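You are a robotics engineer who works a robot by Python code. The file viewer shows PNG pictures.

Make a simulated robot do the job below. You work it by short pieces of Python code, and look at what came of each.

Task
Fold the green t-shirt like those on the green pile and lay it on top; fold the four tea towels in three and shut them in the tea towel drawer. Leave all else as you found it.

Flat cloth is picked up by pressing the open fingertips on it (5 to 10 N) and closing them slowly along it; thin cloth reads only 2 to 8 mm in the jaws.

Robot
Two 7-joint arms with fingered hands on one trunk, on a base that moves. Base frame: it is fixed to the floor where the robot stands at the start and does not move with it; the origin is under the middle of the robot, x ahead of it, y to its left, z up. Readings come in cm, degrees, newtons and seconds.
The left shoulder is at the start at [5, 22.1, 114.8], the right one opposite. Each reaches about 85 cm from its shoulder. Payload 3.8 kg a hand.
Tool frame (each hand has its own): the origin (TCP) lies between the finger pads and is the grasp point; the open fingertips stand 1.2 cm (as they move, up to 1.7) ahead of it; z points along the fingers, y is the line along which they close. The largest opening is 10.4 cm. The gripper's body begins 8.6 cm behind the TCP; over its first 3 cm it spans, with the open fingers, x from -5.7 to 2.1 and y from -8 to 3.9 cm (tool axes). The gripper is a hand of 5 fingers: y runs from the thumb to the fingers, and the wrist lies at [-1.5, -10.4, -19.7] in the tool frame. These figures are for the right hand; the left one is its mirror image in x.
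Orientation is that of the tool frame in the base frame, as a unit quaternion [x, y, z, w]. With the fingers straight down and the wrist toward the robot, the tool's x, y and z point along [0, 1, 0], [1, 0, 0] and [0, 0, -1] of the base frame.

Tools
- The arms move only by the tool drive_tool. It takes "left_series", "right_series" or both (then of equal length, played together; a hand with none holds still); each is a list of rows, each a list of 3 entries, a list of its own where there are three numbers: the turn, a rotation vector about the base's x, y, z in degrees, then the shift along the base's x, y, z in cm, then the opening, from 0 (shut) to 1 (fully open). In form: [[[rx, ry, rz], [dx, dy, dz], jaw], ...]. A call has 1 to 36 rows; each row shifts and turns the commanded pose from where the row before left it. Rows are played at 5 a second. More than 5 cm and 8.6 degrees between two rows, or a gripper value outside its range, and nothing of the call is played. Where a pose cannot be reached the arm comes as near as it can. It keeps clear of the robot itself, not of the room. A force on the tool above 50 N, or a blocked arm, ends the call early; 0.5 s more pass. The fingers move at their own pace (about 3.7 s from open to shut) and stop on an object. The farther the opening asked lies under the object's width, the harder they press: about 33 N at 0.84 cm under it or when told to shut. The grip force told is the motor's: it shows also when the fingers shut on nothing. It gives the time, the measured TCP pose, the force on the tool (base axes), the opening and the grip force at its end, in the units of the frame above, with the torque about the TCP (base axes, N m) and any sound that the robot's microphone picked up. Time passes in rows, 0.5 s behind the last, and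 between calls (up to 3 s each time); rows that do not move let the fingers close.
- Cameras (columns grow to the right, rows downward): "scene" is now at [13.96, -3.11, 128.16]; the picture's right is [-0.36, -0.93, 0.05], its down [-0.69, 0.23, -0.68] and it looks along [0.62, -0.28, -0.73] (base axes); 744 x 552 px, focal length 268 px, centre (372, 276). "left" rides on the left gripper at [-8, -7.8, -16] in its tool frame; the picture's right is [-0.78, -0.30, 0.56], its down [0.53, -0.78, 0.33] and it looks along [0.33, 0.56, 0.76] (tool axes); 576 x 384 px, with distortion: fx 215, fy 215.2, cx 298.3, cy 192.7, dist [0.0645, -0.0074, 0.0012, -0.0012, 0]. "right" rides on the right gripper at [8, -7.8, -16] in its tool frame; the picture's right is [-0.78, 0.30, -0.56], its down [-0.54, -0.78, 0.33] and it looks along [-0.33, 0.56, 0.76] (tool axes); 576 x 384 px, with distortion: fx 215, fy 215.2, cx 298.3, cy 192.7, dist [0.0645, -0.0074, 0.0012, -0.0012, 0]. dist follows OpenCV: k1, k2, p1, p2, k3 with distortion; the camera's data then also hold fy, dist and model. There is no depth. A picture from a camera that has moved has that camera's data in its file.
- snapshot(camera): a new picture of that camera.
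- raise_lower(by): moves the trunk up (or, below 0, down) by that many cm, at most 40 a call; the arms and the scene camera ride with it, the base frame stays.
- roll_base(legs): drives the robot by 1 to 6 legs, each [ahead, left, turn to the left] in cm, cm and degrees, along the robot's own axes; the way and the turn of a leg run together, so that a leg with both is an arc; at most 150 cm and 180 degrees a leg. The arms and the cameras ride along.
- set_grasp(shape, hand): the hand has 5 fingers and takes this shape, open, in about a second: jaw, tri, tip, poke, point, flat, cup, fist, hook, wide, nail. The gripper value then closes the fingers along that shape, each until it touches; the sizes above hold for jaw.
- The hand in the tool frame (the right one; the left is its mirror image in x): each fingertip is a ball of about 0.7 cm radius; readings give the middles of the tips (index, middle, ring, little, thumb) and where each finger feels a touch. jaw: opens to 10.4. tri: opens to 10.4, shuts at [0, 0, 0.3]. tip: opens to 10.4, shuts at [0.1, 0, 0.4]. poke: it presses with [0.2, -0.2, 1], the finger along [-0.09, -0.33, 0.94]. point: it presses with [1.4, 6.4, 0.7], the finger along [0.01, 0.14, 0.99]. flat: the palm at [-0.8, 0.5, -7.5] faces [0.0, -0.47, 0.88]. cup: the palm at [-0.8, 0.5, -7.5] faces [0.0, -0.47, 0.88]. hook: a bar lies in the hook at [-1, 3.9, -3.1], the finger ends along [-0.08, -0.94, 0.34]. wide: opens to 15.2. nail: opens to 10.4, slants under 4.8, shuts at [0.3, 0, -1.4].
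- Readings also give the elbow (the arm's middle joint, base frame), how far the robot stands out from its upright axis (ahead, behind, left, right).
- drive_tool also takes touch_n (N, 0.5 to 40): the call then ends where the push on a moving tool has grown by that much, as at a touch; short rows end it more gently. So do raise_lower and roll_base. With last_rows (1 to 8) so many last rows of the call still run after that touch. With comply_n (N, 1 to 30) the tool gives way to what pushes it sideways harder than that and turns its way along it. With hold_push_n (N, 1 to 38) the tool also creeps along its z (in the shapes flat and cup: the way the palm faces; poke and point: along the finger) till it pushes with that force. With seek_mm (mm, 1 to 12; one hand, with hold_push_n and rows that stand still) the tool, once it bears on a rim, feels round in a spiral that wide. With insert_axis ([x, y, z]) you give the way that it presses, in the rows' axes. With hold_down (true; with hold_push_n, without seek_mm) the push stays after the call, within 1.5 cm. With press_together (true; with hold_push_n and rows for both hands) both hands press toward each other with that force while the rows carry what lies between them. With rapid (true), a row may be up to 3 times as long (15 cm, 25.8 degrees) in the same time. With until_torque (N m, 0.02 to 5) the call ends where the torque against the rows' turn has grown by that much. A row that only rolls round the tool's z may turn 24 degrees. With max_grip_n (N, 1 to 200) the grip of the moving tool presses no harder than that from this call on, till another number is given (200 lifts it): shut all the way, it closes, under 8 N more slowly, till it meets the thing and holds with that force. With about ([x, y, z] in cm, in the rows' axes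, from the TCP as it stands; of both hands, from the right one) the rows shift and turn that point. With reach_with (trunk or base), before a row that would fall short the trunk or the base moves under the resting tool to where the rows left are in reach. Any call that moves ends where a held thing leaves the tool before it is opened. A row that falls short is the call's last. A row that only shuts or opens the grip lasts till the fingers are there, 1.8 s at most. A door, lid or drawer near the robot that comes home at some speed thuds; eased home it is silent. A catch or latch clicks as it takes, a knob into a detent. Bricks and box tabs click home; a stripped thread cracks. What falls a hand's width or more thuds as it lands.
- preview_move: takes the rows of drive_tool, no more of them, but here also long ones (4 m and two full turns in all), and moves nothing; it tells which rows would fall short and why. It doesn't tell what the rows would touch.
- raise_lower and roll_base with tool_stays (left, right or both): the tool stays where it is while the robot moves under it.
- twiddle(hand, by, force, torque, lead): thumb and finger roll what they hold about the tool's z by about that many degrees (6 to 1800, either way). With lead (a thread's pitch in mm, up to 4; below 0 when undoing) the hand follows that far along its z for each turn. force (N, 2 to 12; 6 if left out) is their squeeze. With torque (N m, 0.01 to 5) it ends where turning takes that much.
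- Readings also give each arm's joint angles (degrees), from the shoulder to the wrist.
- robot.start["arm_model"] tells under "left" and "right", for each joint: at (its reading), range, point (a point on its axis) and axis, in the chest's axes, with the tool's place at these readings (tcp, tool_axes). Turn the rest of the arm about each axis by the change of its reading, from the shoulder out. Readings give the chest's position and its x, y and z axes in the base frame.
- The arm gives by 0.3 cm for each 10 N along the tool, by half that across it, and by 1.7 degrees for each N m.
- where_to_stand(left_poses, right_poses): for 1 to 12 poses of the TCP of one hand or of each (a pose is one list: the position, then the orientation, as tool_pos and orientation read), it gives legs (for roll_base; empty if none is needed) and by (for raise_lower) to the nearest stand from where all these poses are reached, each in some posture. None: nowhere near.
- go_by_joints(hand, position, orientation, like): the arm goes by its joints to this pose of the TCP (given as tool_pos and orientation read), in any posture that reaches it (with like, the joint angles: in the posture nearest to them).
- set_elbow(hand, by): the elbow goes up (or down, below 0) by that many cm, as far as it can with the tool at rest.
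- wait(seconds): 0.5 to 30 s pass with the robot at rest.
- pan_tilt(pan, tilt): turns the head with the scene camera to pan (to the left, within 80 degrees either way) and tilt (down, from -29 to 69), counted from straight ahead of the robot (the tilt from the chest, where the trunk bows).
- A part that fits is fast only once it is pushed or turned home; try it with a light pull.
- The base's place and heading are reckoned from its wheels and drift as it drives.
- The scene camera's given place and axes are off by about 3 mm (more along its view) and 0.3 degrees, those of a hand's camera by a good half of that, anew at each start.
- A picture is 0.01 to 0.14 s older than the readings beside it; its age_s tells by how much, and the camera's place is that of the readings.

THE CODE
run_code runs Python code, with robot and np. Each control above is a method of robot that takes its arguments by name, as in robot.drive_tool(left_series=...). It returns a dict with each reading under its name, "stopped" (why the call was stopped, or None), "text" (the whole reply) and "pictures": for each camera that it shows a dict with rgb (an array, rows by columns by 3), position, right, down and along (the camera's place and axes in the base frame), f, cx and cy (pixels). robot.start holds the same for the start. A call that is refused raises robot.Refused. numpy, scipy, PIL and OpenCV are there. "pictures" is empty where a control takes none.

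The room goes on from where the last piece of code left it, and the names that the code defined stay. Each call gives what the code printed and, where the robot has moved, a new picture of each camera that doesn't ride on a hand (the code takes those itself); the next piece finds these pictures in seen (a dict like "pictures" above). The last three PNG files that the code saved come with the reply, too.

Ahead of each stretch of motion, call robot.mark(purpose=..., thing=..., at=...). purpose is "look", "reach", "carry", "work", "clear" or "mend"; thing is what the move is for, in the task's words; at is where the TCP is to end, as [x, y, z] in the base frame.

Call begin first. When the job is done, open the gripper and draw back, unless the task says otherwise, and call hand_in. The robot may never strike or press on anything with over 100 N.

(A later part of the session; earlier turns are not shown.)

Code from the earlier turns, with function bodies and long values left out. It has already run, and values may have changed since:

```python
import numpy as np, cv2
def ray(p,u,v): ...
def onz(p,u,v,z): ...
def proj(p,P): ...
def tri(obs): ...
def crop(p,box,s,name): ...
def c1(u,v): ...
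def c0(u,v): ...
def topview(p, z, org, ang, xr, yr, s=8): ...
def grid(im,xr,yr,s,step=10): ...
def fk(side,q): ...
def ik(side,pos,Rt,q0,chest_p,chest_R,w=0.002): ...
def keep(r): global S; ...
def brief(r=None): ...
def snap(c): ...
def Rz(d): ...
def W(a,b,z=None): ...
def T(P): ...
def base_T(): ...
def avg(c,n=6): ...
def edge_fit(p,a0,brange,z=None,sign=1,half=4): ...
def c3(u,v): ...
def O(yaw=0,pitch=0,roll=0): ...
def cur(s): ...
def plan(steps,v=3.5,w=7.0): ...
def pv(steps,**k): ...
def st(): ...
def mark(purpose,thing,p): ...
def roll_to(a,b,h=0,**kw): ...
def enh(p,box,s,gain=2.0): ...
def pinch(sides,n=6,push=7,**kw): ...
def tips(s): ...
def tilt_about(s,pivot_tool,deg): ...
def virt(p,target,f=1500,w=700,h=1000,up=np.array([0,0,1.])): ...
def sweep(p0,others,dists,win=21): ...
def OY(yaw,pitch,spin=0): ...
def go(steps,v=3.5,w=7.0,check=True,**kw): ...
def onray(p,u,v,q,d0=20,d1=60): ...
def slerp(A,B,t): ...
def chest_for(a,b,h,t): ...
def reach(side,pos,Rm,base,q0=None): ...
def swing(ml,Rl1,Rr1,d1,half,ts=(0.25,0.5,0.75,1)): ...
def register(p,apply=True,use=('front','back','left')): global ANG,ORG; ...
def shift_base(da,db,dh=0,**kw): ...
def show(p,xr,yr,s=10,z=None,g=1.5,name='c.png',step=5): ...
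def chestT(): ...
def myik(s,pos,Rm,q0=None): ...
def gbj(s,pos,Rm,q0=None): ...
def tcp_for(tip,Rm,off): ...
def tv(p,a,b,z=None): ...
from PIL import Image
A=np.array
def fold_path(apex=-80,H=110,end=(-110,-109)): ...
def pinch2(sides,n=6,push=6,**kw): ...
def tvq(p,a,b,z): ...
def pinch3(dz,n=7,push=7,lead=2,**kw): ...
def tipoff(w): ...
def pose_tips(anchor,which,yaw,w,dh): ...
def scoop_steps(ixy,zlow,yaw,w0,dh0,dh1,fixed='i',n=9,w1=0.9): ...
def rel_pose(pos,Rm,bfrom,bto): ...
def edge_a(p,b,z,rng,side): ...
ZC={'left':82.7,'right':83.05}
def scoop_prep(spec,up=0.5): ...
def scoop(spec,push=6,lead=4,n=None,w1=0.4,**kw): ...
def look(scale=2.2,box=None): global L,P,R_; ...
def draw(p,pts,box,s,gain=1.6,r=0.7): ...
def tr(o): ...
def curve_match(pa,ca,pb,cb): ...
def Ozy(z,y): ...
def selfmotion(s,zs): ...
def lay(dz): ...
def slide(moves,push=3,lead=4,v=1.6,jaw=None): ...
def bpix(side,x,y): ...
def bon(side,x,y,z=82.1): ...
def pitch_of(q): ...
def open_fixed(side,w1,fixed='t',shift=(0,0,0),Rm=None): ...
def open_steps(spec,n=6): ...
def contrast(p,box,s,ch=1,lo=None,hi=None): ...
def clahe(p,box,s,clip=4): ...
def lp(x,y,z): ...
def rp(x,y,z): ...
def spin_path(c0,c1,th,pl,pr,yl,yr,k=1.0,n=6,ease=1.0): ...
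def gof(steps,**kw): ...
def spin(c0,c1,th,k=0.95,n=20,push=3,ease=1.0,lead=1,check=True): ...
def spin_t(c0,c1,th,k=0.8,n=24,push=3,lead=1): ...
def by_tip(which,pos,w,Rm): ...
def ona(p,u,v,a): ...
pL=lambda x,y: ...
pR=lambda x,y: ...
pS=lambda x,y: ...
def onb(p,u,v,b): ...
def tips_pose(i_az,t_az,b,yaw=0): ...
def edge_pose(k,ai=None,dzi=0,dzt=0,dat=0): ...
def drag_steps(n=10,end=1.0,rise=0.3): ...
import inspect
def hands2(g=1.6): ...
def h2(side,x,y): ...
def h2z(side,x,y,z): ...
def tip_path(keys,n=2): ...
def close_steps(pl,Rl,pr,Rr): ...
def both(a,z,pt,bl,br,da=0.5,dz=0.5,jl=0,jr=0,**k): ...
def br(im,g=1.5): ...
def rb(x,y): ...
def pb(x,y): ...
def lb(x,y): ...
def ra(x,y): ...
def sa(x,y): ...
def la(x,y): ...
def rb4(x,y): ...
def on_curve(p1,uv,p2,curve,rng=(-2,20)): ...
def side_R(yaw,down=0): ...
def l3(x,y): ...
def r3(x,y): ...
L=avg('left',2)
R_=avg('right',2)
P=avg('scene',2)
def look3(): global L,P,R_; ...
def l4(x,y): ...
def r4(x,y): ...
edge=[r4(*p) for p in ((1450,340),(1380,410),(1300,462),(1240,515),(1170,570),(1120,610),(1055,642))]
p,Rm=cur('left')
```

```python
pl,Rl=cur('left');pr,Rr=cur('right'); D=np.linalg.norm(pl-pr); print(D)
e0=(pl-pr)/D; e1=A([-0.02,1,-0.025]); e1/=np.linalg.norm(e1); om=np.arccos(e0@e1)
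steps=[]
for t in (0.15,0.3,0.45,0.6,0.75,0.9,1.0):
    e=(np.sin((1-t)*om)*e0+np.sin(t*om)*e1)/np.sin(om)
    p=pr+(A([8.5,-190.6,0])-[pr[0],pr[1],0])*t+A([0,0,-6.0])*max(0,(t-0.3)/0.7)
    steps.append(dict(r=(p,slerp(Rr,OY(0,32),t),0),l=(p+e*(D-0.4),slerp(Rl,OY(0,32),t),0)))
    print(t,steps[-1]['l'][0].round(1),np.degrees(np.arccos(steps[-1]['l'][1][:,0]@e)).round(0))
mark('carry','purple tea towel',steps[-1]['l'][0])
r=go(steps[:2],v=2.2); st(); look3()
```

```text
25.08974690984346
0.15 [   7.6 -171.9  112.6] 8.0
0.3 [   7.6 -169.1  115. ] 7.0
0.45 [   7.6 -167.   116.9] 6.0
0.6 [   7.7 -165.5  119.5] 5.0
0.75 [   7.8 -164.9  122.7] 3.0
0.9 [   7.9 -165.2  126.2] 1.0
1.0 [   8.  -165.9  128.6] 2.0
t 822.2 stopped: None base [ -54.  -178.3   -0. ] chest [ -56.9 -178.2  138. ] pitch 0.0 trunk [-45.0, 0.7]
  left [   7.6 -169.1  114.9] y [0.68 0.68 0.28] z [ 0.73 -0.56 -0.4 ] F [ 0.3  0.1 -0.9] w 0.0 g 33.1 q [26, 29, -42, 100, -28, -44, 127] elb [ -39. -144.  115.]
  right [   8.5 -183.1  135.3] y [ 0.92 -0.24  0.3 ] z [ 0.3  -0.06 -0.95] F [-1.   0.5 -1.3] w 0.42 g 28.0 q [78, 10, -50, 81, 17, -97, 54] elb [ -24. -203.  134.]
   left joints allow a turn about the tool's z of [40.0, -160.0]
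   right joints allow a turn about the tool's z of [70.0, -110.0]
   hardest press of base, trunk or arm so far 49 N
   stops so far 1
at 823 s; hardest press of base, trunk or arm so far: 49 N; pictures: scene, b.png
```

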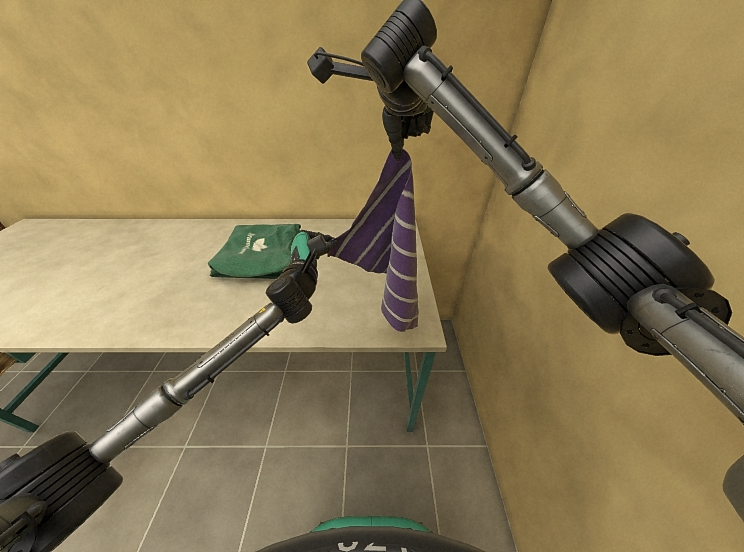

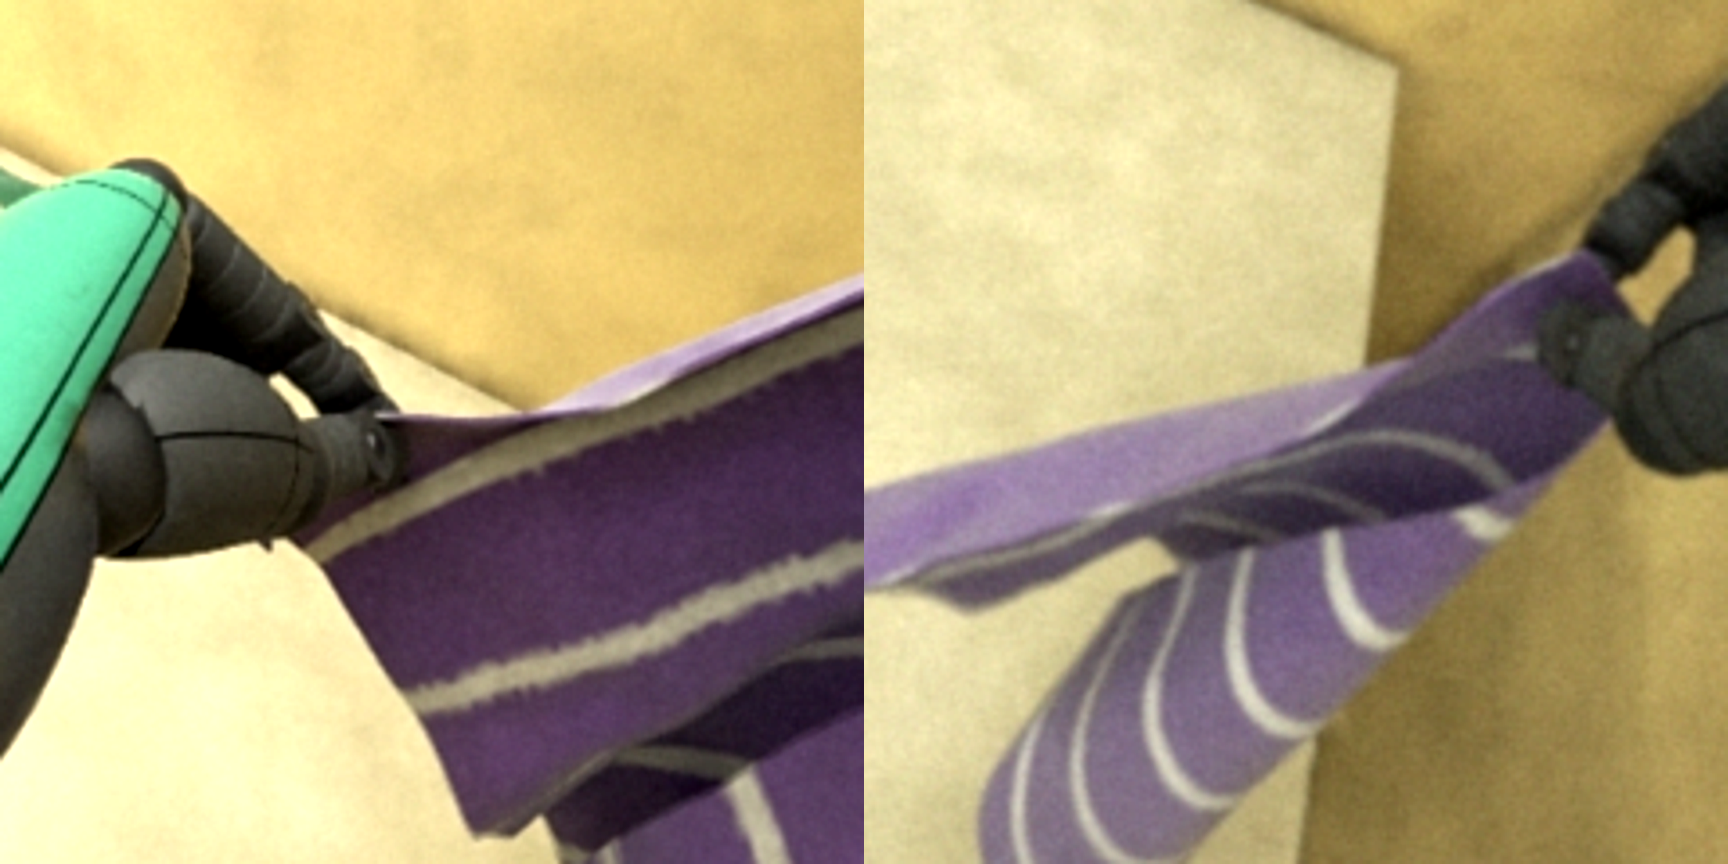

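```python
for s in steps[2:]:
    e=s['l'][0]-s['r'][0]; s['l']=(s['r'][0]+e/np.linalg.norm(e)*25.1,s['l'][1],0)
r=go(steps[2:],v=2.2); st(); look(1.5); hands2(1.6); Image.fromarray(enh(P,(270,120,480,350),4,1.6)).save('a.png')
```

```text
t 828.0 stopped: None base [ -54.  -178.3   -0. ] chest [ -56.9 -178.2  138. ] pitch 0.0 trunk [-45.0, 0.7]
  left [   7.9 -165.7  128.6] y [ 0.85 -0.01  0.53] z [ 0.53  0.   -0.85] F [ 0.1 -2.8 -0.9] w 0.0 g 32.9 q [66, 40, -58, 106, 19, -70, 58] elb [ -30. -139.  130.]
  right [   8.5 -190.7  129.3] y [ 0.85 -0.    0.53] z [ 0.53  0.01 -0.85] F [-1.3  4.  -0.7] w 0.42 g 27.5 q [59, 35, -48, 104, 15, -71, 51] elb [ -30. -215.  127.]
   left joints allow a turn about the tool's z of [200.0, -110.0]
   right joints allow a turn about the tool's z of [110.0, -190.0]
   hardest press of base, trunk or arm so far 49 N
   stops so far 1
at 828 s; hardest press of base, trunk or arm so far: 49 N; pictures: scene, b.png, a.png
```

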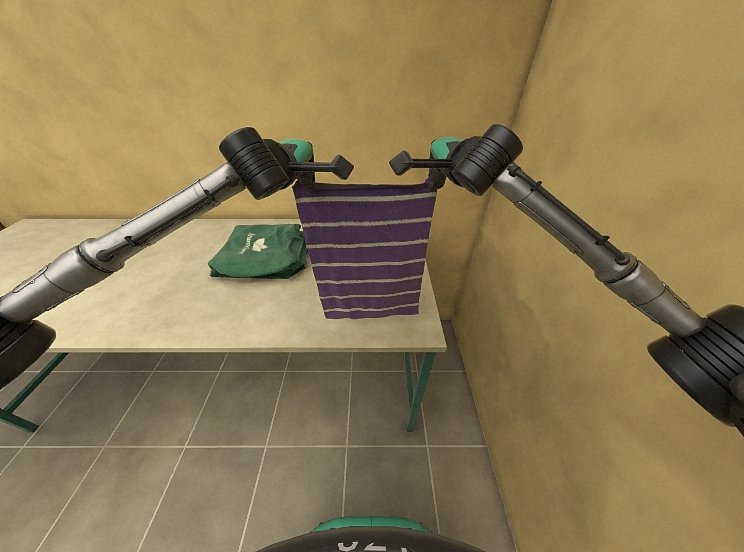

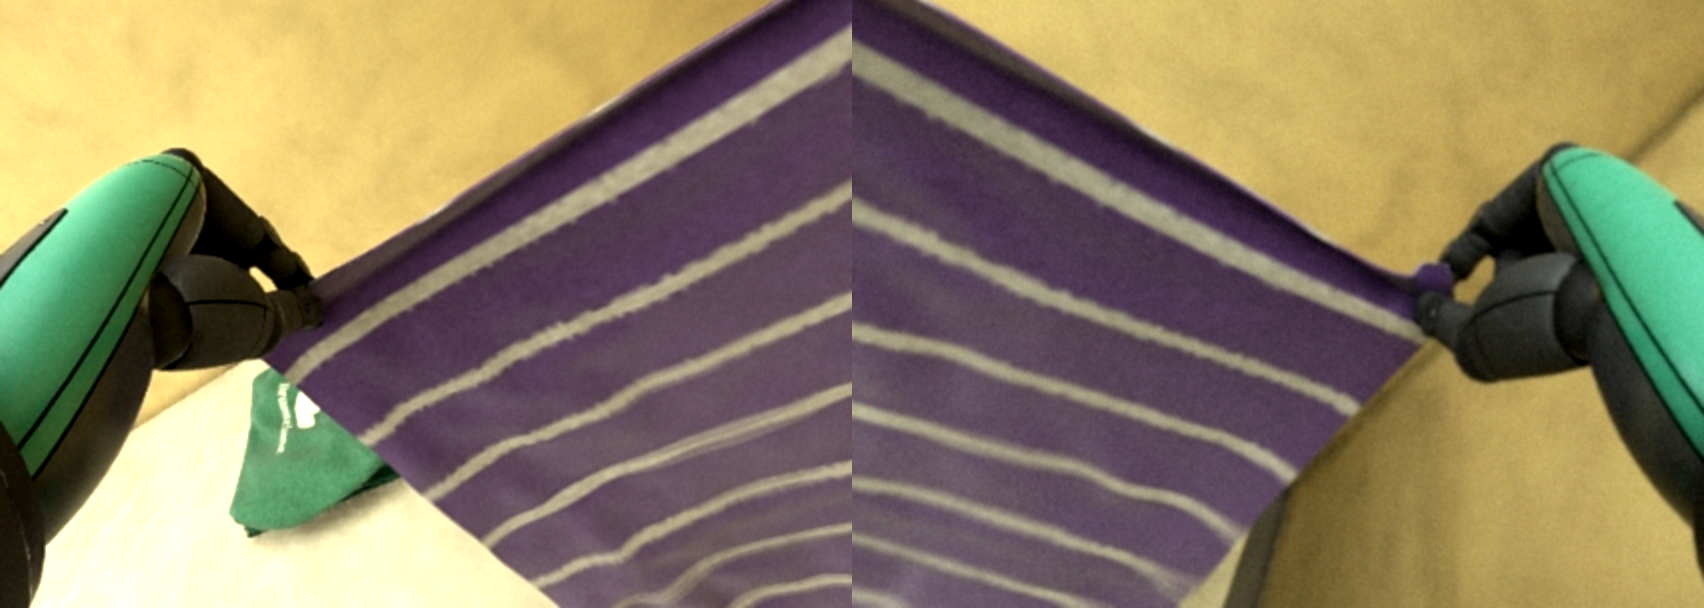

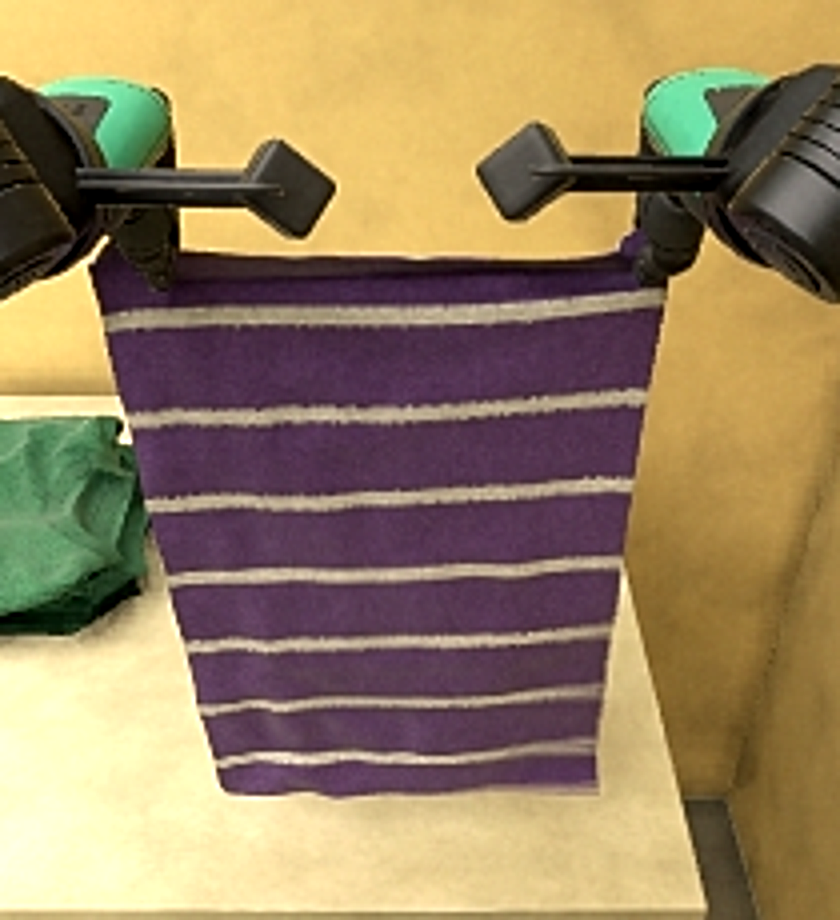

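```python
mark('carry','purple tea towel',(-3,-78,100))
r=go([dict(l=(A([7.9,-165.9,128.6]),OY(0,32),0),r=(A([8.5,-190.5,128.7]),OY(0,32),0),n=1)])
r=roll_to(-54,-91,0); st()
P=avg('scene',2); register(P,use=('front','back','left','right')); st()
```

```text
t 834.2 stopped: None base [-54.1 -92.7   0.6] chest [-57.  -92.9 138. ] pitch 0.0 trunk [-45.0, 0.6]
  left [  7.7 -79.8 128.6] y [0.85 0.01 0.53] z [ 0.53  0.   -0.85] F [ 0.3 -1.9 -0.8] w 0.0 g 33.0 q [66, 40, -58, 105, 18, -70, 59] elb [-31. -54. 130.]
  right [   8.5 -104.5  128.7] y [0.85 0.01 0.53] z [ 0.53  0.   -0.85] F [-0.9  2.7 -1.4] w 0.42 g 28.2 q [59, 34, -49, 104, 14, -71, 51] elb [ -30. -130.  127.]
   hardest press of base, trunk or arm so far 49 N
   stops so far 1
reg [-0.66  0.4 ] deg -0.11 {'r': (9, -0.73), 'l': (23, 0.04), 'b': (37, 0.06), 'f': (58, -0.42)}
t 834.2 stopped: None base [-53.3 -93.2   0.7] chest [-56.2 -93.4 138. ] pitch 0.0 trunk [-45.0, 0.6]
  left [  8.5 -80.2 128.6] y [0.85 0.02 0.53] z [ 0.53  0.   -0.85] F [ 0.3 -1.9 -0.8] w 0.0 g 33.0 q [66, 40, -58, 105, 18, -70, 59] elb [-30. -54. 130.]
  right [   9.4 -104.9  128.7] y [0.85 0.01 0.53] z [ 0.53  0.   -0.85] F [-0.9  2.7 -1.4] w 0.42 g 28.2 q [59, 34, -49, 104, 14, -71, 51] elb [ -29. -130.  127.]
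   hardest press of base, trunk or arm so far 49 N
   stops so far 1
at 834 s; hardest press of base, trunk or arm so far: 49 N; pictures: scene
```

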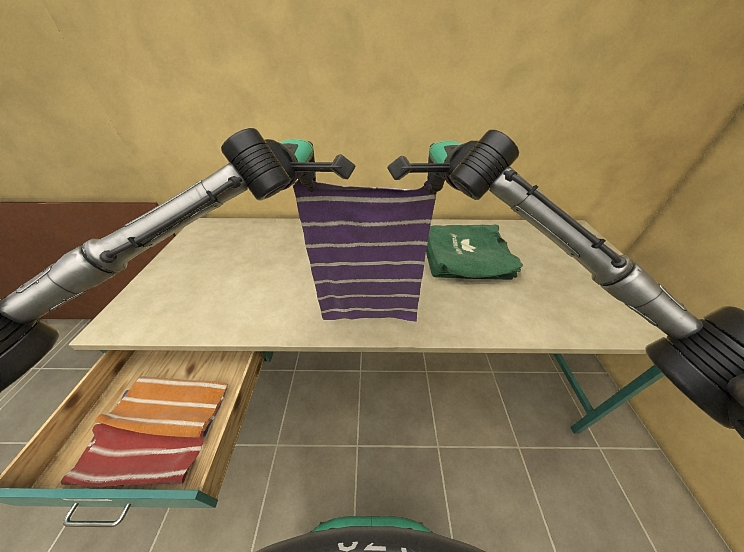

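```python
BL,BR=-79.2,-103.9
mark('carry','purple tea towel',(-3,BL,101))
r=go([both(1.5,128.3,30,BL-0.4,BR-0.4,da=0.6,dz=0.1),both(-3,126.5,28,BL,BR,da=0.6,dz=0.1),both(-3.5,117,25,BL,BR,da=0.6,dz=0.1)],v=2.0); st()
if not r['stopped']:
    r=keep(robot.raise_lower(by=-16)); st()
look(1.5); hands2(1.5)
```

```text
t 837.3 stopped: None base [-53.3 -93.3   0.7] chest [-56.2 -93.6 137.9] pitch 0.0 trunk [-45.0, 0.6]
  left [ -3.5 -79.4 117. ] y [ 0.91 -0.01  0.42] z [ 0.42 -0.   -0.91] F [ 0.  -1.3 -0.7] w 0.0 g 32.8 q [51, 54, -63, 128, 12, -74, 70] elb [-37. -49. 127.]
  right [  -2.9 -104.   117.1] y [0.91 0.   0.42] z [ 0.42  0.   -0.91] F [-0.8  2.4 -0.8] w 0.42 g 28.0 q [42, 44, -54, 126, 6, -80, 64] elb [ -35. -134.  122.]
   left joints allow a turn about the tool's z of [240.0, -50.0]
   right joints allow a turn about the tool's z of [50.0, -240.0]
   hardest press of base, trunk or arm so far 49 N
   stops so far 1
t 839.9 stopped: None base [-53.3 -93.3   0.7] chest [-54.2 -93.6 121.9] pitch 4.2 trunk [-29.0, 16.6]
  left [ -3.5 -79.4 101.2] y [ 0.9  -0.    0.43] z [ 0.43 -0.   -0.9 ] F [-0.  -1.2 -0.7] w 0.0 g 32.9 q [27, 40, -34, 132, 3, -78, 49] elb [-39. -54. 101.]
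  right [  -3.  -104.   101.3] y [0.91 0.   0.42] z [ 0.42 -0.   -0.91] F [-1.1  1.6 -0.7] w 0.42 g 27.8 q [24, 27, -33, 130, -5, -83, 42] elb [ -38. -127.   97.]
   hardest press of base, trunk or arm so far 49 N
   stops so far 1
at 840 s; hardest press of base, trunk or arm so far: 49 N; pictures: scene, b.png
```

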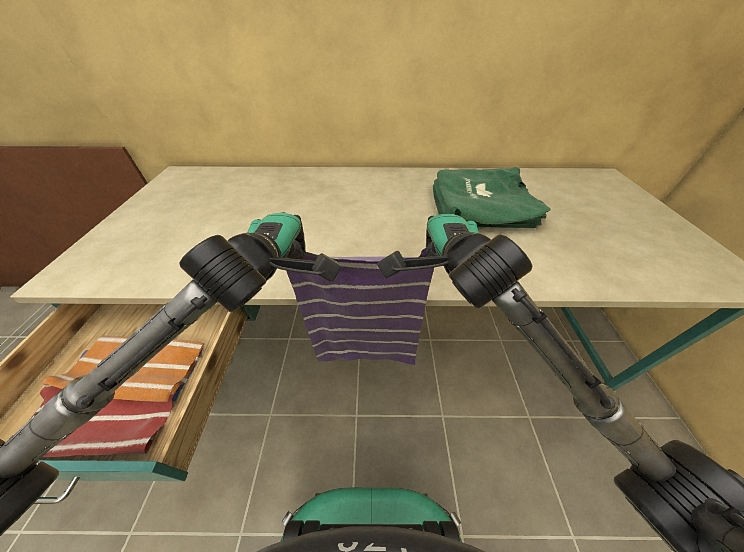

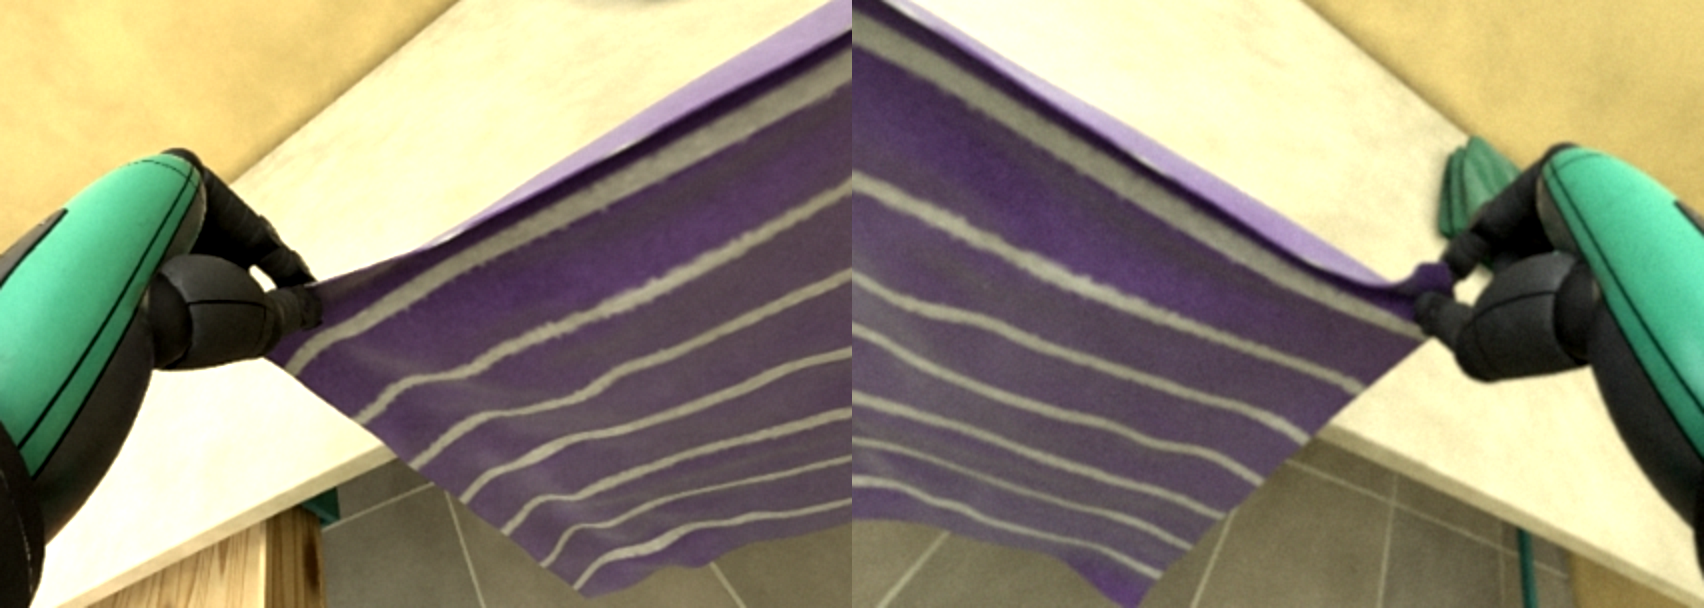

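```python
mark('carry','purple tea towel',(37,BL,95))
r=roll_to(-27,-92.5,0); st()
P=avg('scene',2); register(P,use=('back','left','right'))
bc=(cur('left')[0][1]+cur('right')[0][1])/2; print(bc)
BL,BR=bc+12.45,bc-12.45
r=go([both(30,97,22,BL,BR,da=0.6,dz=0.1),both(37,94.5,20,BL,BR,da=0.6,dz=0.1)],v=1.6); st()
look(1.5); hands2(1.5); show(P,(-8,44),(-115,-68),18,z=82.0,g=1.4)
```

```text
t 843.4 stopped: None base [-27.1 -93.1  -0.3] chest [-27.8 -92.7 121.9] pitch 4.3 trunk [-29.0, 16.6]
  left [ 22.9 -79.2 101. ] y [ 0.91 -0.01  0.42] z [ 0.42 -0.01 -0.91] F [-0.  -1.  -0.5] w 0.0 g 32.8 q [27, 40, -34, 132, 3, -78, 49] elb [-13. -53. 101.]
  right [  23.2 -103.8  101.1] y [ 0.91 -0.01  0.42] z [ 0.42 -0.01 -0.91] F [-0.8  1.9 -1.1] w 0.42 g 28.7 q [24, 27, -33, 130, -5, -82, 42] elb [ -13. -127.   97.]
   hardest press of base, trunk or arm so far 49 N
   stops so far 1
reg [-0.12  0.34] deg 0.36 {'l': (15, -0.09), 'b': (62, -0.01), 'r': (11, 0.23)}
-91.96908757475948
t 846.5 stopped: None base [-27.6 -93.2  -0.7] chest [-28.3 -92.9 121.9] pitch 4.3 trunk [-29.0, 16.6]
  left [ 37.  -79.6  94.6] y [ 0.94 -0.    0.35] z [ 0.35 -0.01 -0.94] F [ 0.1 -2.2 -0.5] w 0.0 g 32.9 q [42, 26, -39, 94, 7, -62, 42] elb [ -6. -60. 102.]
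  right [  37.5 -104.3   94.6] y [0.94 0.   0.34] z [ 0.34  0.   -0.94] F [-1.6  3.  -1.2] w 0.42 g 27.8 q [40, 17, -33, 90, 2, -63, 35] elb [  -6. -122.  100.]
   left joints allow a turn about the tool's z of [130.0, -120.0]
   right joints allow a turn about the tool's z of [110.0, -120.0]
   hardest press of base, trunk or arm so far 49 N
   stops so far 1
at 847 s; hardest press of base, trunk or arm so far: 49 N; pictures: scene, b.png, c.png
```

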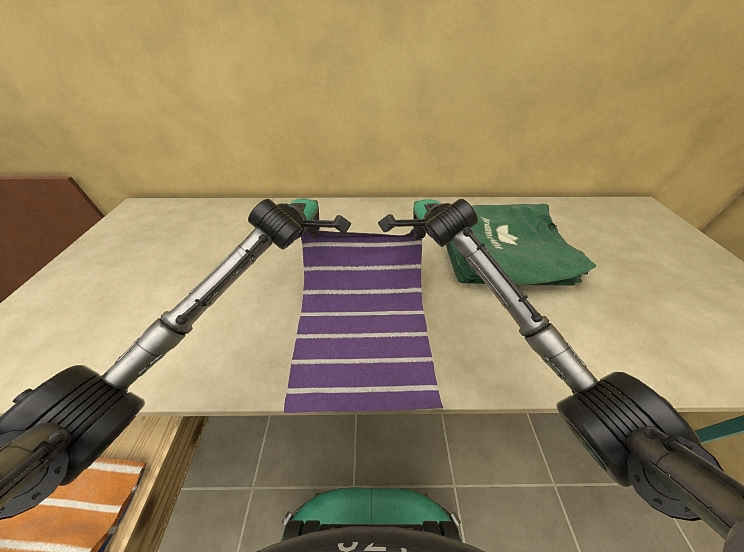

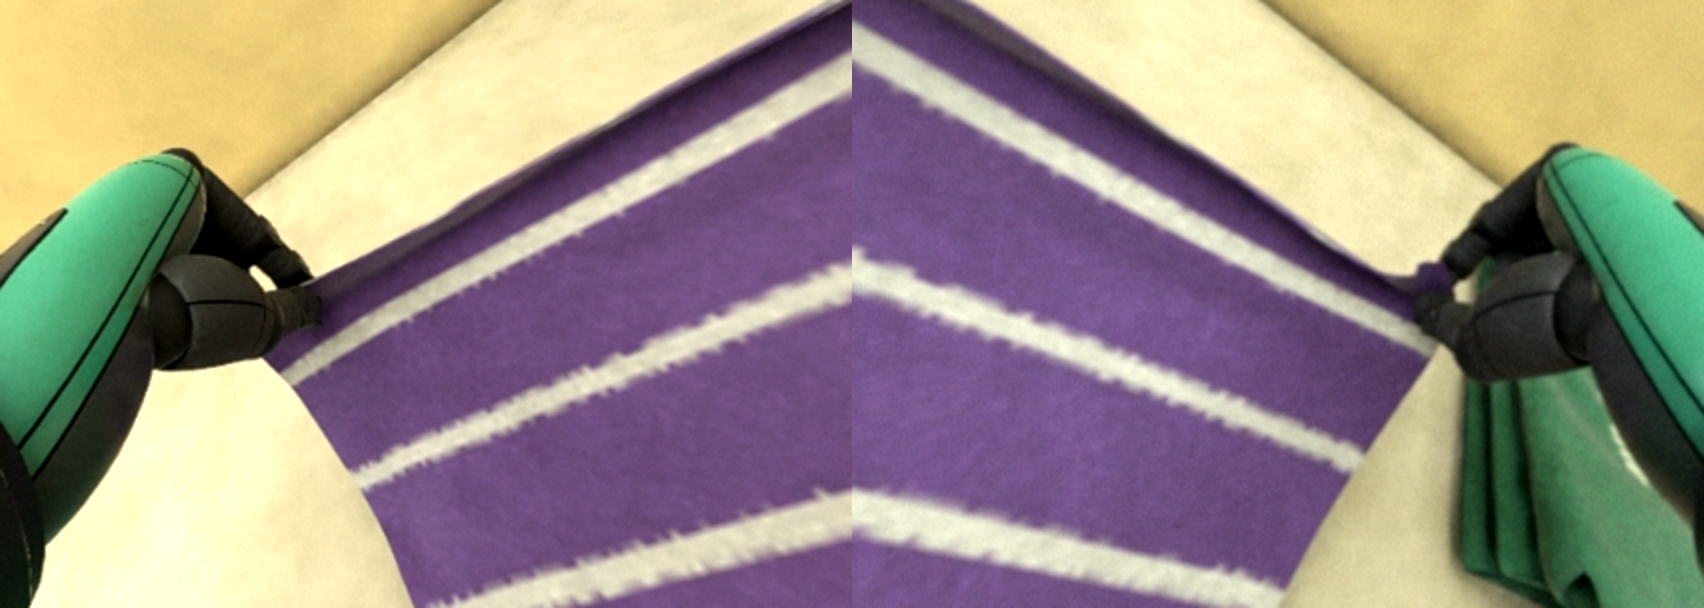

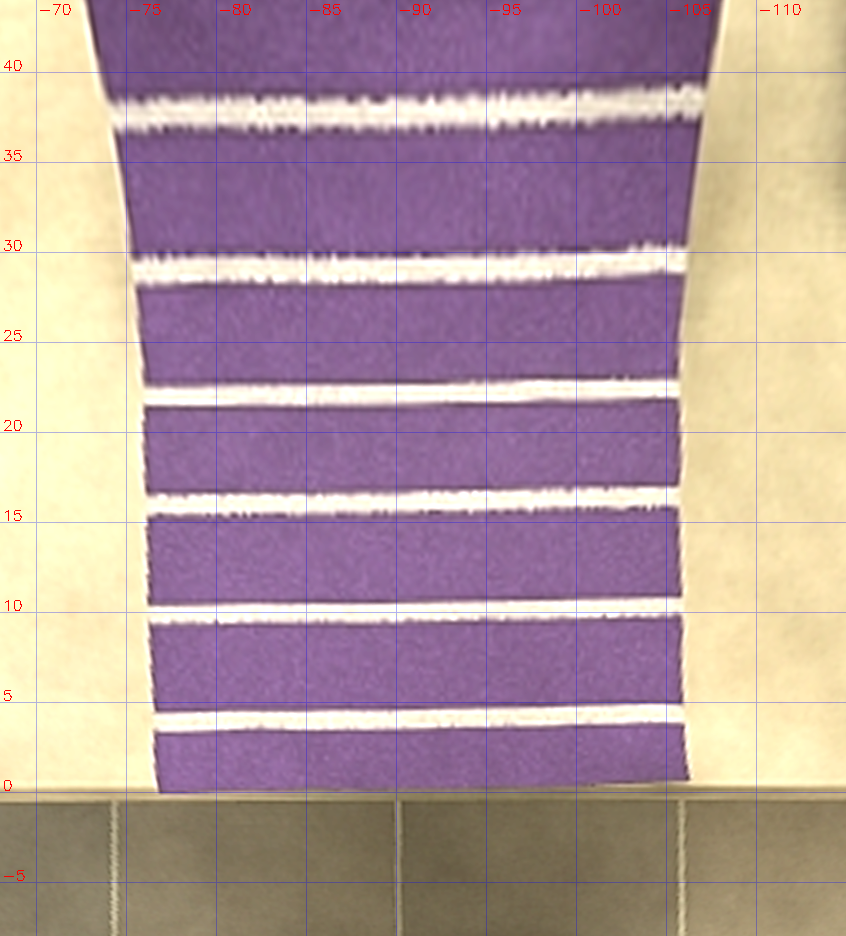

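```python
mark('work','purple tea towel',(22.4,BL,85.3))
kw=dict(da=0.4,dz=0.3)
path=[both(39.6,94.0,20,BL+0.2,BR+0.2,da=0.3,dz=0.1),both(36,94.3,22,BL+0.3,BR+0.3,**kw),both(32.5,93.7,25,BL+0.3,BR+0.3,**kw),both(28,91.3,28,BL+0.3,BR+0.3,**kw),both(24.8,88.2,31,BL+0.3,BR+0.3,**kw),both(22.8,85.6,33,BL+0.3,BR+0.3,da=0.6,dz=0.5)]
r=go(path,v=1.6); st()
look(1.5); hands2(1.5); show(P,(-4,44),(-115,-68),18,z=82.0,g=1.4)
```

```text
t 851.0 stopped: None base [-27.6 -93.2  -0.7] chest [-28.4 -92.9 121.9] pitch 4.2 trunk [-29.0, 16.6]
  left [ 22.7 -79.2  85.6] y [0.84 0.01 0.54] z [ 0.54  0.   -0.84] F [ 0.2 -2.1 -0.4] w 0.0 g 32.9 q [8, 36, -40, 116, -31, -52, 68] elb [-20. -55.  97.]
  right [  23.3 -104.2   86.1] y [0.84 0.   0.55] z [ 0.55  0.   -0.84] F [-0.6  2.9 -0.9] w 0.42 g 28.0 q [6, 27, -36, 114, -33, -49, 59] elb [ -22. -127.   95.]
   left joints allow a turn about the tool's z of [80.0, -100.0]
   right joints allow a turn about the tool's z of [60.0, -300.0]
   hardest press of base, trunk or arm so far 49 N
   stops so far 1
at 851 s; hardest press of base, trunk or arm so far: 49 N; pictures: scene, b.png, c.png
```

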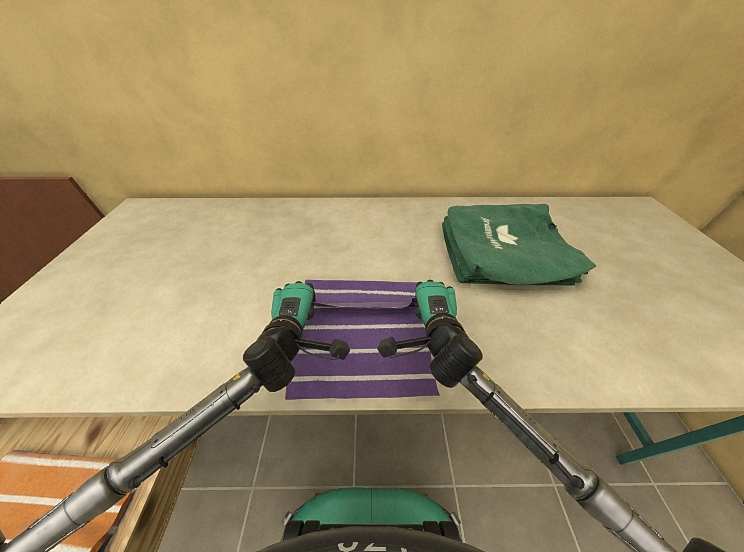

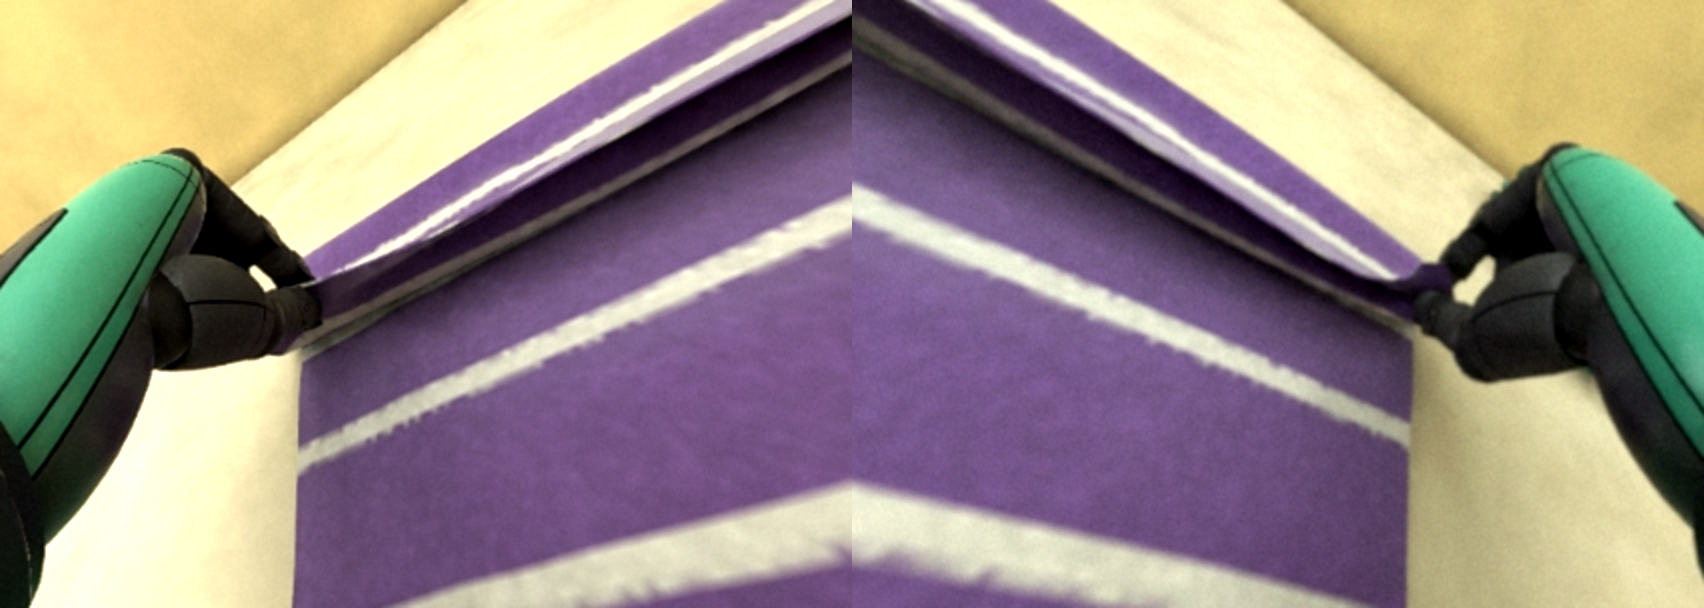

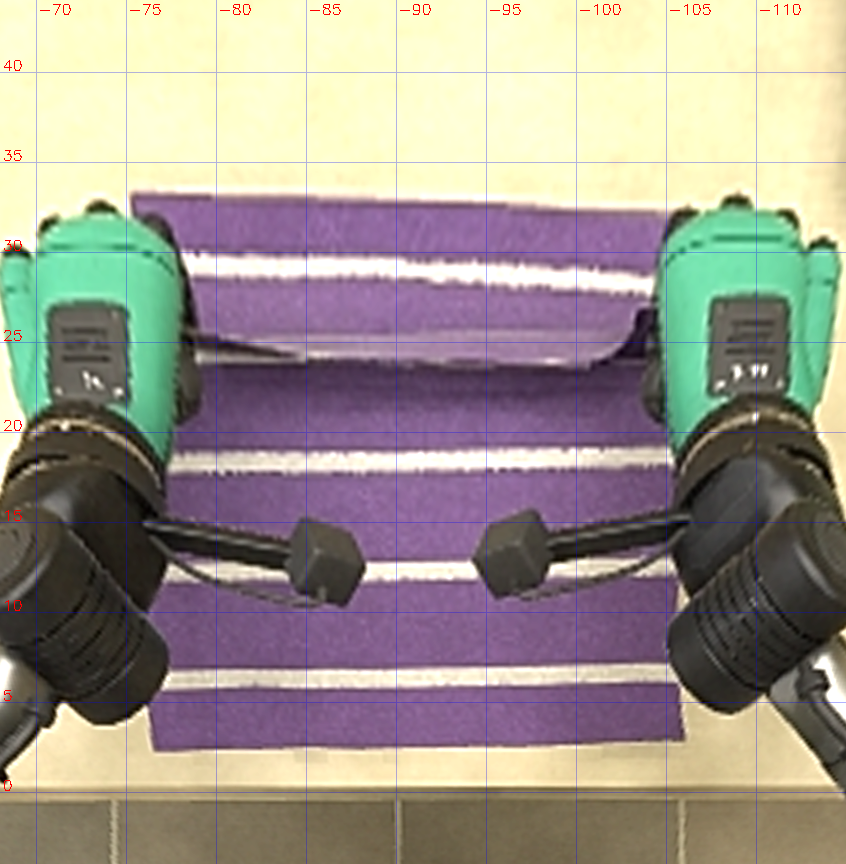

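```python
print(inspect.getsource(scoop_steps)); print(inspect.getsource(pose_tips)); print(ZC)
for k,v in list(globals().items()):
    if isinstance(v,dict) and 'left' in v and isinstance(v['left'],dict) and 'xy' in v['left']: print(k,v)
mark('clear','purple tea towel',(26,BL,90))
s1=open_steps({'left':(4.5,'i',(-1.0,0,0.2),OY(0,18)),'right':(4.5,'i',(-1.0,0,0.2),OY(0,18))},6)
print(s1[-1]['l'][0].round(1),s1[-1]['r'][0].round(1))
s1.append(dict(l=(s1[-1]['l'][0]+[1.0,0,4],OY(0,14),0.5),r=(s1[-1]['r'][0]+[1.0,0,4],OY(0,14),0.5),v=2.0))
s1.append(dict(l=(A([28,-79,90]),OY(0,8),0.54),r=(A([28,-103.3,90.5]),OY(0,8),0.54),v=2.5))
r=go(s1); st(); look(1.5); hands2(1.5); show(P,(-4,44),(-115,-68),18,z=82.0,g=1.4)
```

```text
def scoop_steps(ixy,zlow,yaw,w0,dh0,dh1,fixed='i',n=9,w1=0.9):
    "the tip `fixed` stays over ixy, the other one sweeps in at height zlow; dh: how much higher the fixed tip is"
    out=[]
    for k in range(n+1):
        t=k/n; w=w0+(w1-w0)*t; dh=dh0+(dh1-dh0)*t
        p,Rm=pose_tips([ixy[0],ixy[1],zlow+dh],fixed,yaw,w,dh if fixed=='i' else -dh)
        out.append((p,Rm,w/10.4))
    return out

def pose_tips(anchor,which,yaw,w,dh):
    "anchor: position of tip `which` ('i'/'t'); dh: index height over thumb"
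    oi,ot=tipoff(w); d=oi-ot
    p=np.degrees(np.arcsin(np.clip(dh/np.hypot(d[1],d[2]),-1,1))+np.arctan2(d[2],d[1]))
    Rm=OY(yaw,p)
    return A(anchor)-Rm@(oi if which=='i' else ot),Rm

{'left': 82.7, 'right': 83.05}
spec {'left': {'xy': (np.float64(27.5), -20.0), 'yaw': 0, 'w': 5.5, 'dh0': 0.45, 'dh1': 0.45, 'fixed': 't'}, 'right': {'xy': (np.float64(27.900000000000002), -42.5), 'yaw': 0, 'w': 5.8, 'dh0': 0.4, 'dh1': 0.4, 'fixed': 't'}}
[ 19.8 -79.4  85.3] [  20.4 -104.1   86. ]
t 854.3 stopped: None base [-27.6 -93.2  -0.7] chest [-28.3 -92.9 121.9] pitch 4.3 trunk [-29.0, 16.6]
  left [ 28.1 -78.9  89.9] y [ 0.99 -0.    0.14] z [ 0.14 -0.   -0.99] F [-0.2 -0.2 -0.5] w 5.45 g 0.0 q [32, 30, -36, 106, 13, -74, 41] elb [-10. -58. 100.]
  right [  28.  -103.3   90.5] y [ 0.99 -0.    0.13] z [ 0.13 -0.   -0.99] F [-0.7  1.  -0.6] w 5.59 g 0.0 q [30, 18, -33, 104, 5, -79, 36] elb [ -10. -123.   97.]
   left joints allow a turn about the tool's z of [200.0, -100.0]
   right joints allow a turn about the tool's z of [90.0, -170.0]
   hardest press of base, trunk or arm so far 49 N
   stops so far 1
at 854 s; hardest press of base, trunk or arm so far: 49 N; pictures: scene, b.png, c.png
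```

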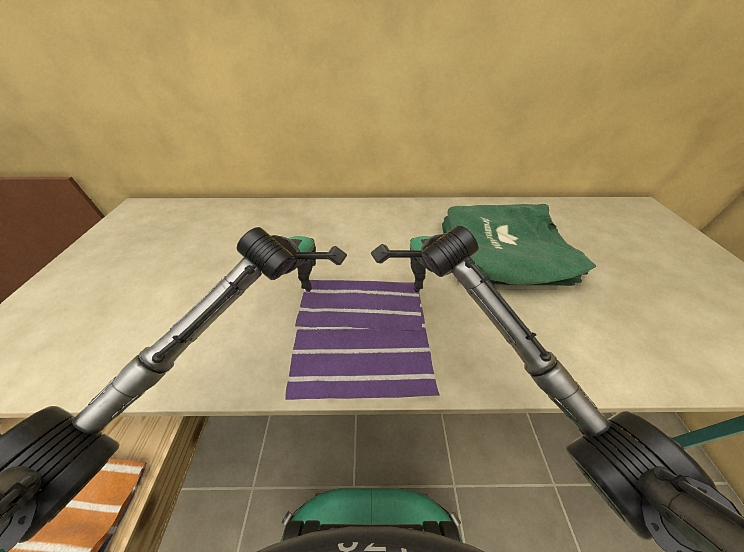

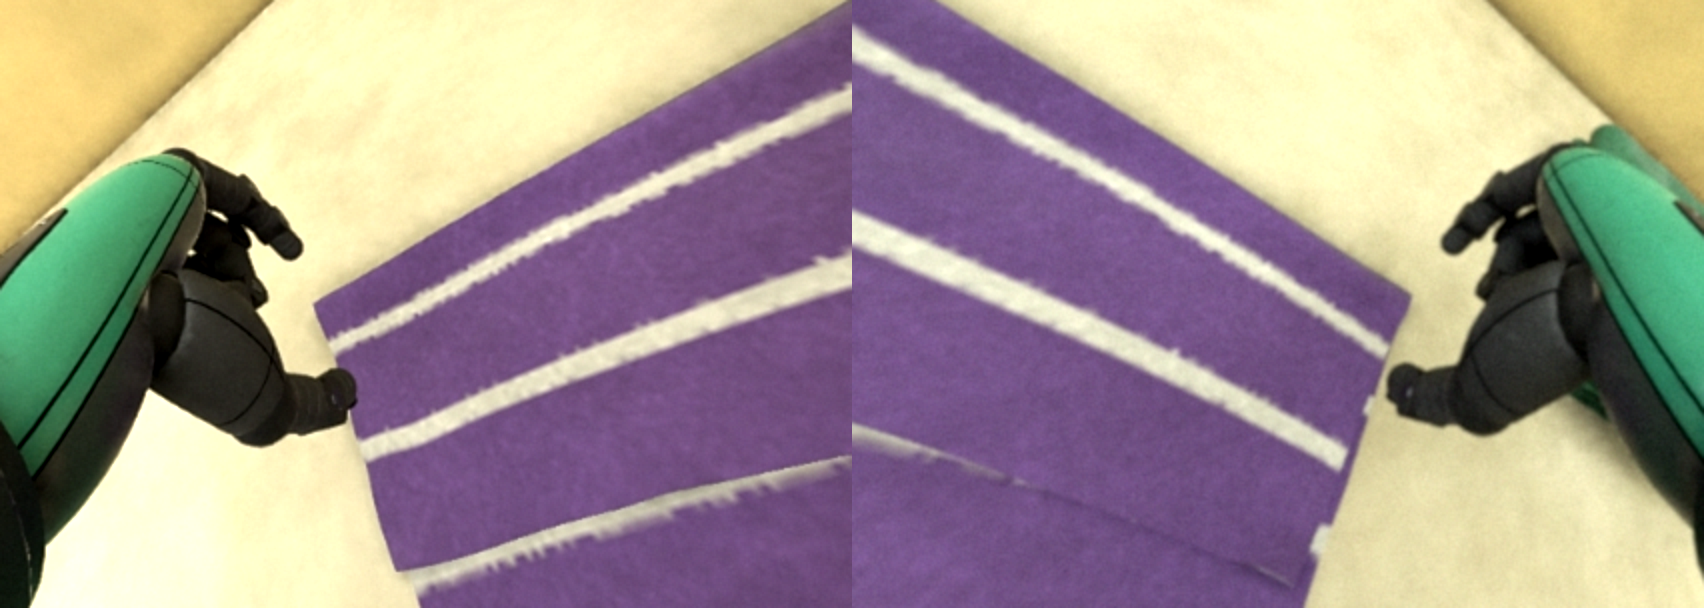

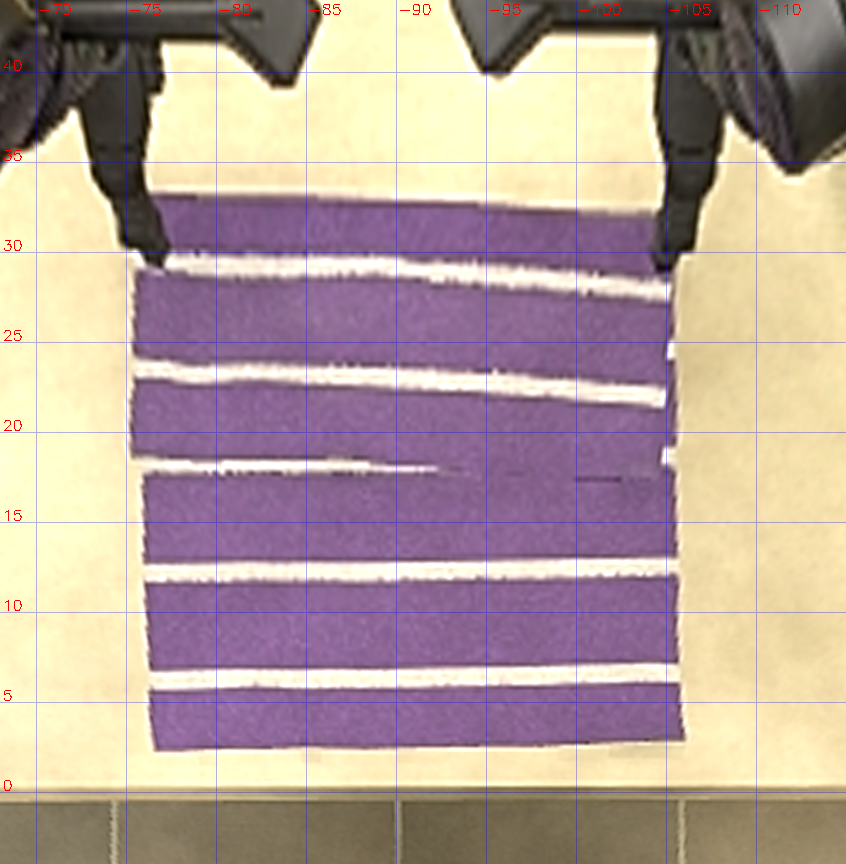

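```python
print('L F1 corner',[h2z('l',315,304,z) for z in (82.5,83.2)],'F1',[h2z('l',380,266,z) for z in (82.5,83.2)],'stripe',h2z('l',333,349,82.5),'flap edge',h2z('l',398,571,82.2))
print('R F1 corner',[h2z('r',1412,296,z) for z in (82.5,83.2)],'F1',[h2z('r',1350,256,z) for z in (82.5,83.2)],'stripe',h2z('r',1387,354,82.5),'flap edge',h2z('r',1293,586,82.2))
print(tr([h2('l',315,304),(P,*np.ravel(proj(P,W(33.3,-75.3,82.0)))[:2])]))
```

```text
L F1 corner [array([ 32.9, -75.5,  82.5]), array([ 32.5, -75.9,  83.2])] F1 [array([ 32.9, -80.6,  82.5]), array([ 32.4, -80.8,  83.2])] stripe [ 29.5 -75.8  82.5] flap edge [ 19.2 -75.6  82.2]
R F1 corner [array([  32.8, -105.5,   82.5]), array([  32.4, -105.2,   83.2])] F1 [array([  33. , -100.6,   82.5]), array([  32.6, -100.4,   83.2])] stripe [  28.5 -105.1   82.5] flap edge [  18.1 -104.6   82.2]
(array([ 33.1, -75.4,  82.2]), 0.01)
at 854 s; hardest press of base, trunk or arm so far: 49 N; pictures: none, as the robot has not moved
```

```python
spec={'left':dict(xy=(27.6,-78.8),yaw=0,w=5.6,dh0=0.35,dh1=0.35,fixed='t'),'right':dict(xy=(27.5,-102.2),yaw=0,w=5.7,dh0=0.35,dh1=0.35,fixed='t')}
mark('reach','purple tea towel',(28.5,-78.8,83.2))
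pp=scoop_prep(spec,0.3)
r=go([dict(**pp)],v=2.0); st(); print(tips('left')[[0,4]].round(1),tips('right')[[0,4]].round(1)); look(1.5)
```

```text
t 855.6 stopped: None base [-27.5 -93.2  -0.7] chest [-28.3 -92.9 121.9] pitch 4.3 trunk [-29.0, 16.6]
  left [ 31.3 -78.8  83.6] y [ 1.   -0.   -0.03] z [-0.03 -0.   -1.  ] F [-0.2 -0.3  0.1] w 5.45 g 0.0 q [38, 24, -39, 86, 19, -71, 35] elb [ -7. -61. 100.]
  right [  31.3 -102.2   83.8] y [ 1.    0.   -0.03] z [-0.03  0.   -1.  ] F [-1.8  1.   0.2] w 5.73 g 0.1 q [36, 12, -34, 83, 9, -73, 32] elb [  -7. -120.   98.]
   left joints allow a turn about the tool's z of [100.0, -100.0]
   right joints allow a turn about the tool's z of [90.0, -90.0]
   hardest press of base, trunk or arm so far 49 N
   stops so far 1
[[ 34.7 -78.9  83. ]
 [ 27.6 -78.8  83.3]] [[  34.8 -102.2   83.3]
 [  27.5 -102.2   83.6]]
at 856 s; hardest press of base, trunk or arm so far: 49 N; pictures: scene, b.png
```

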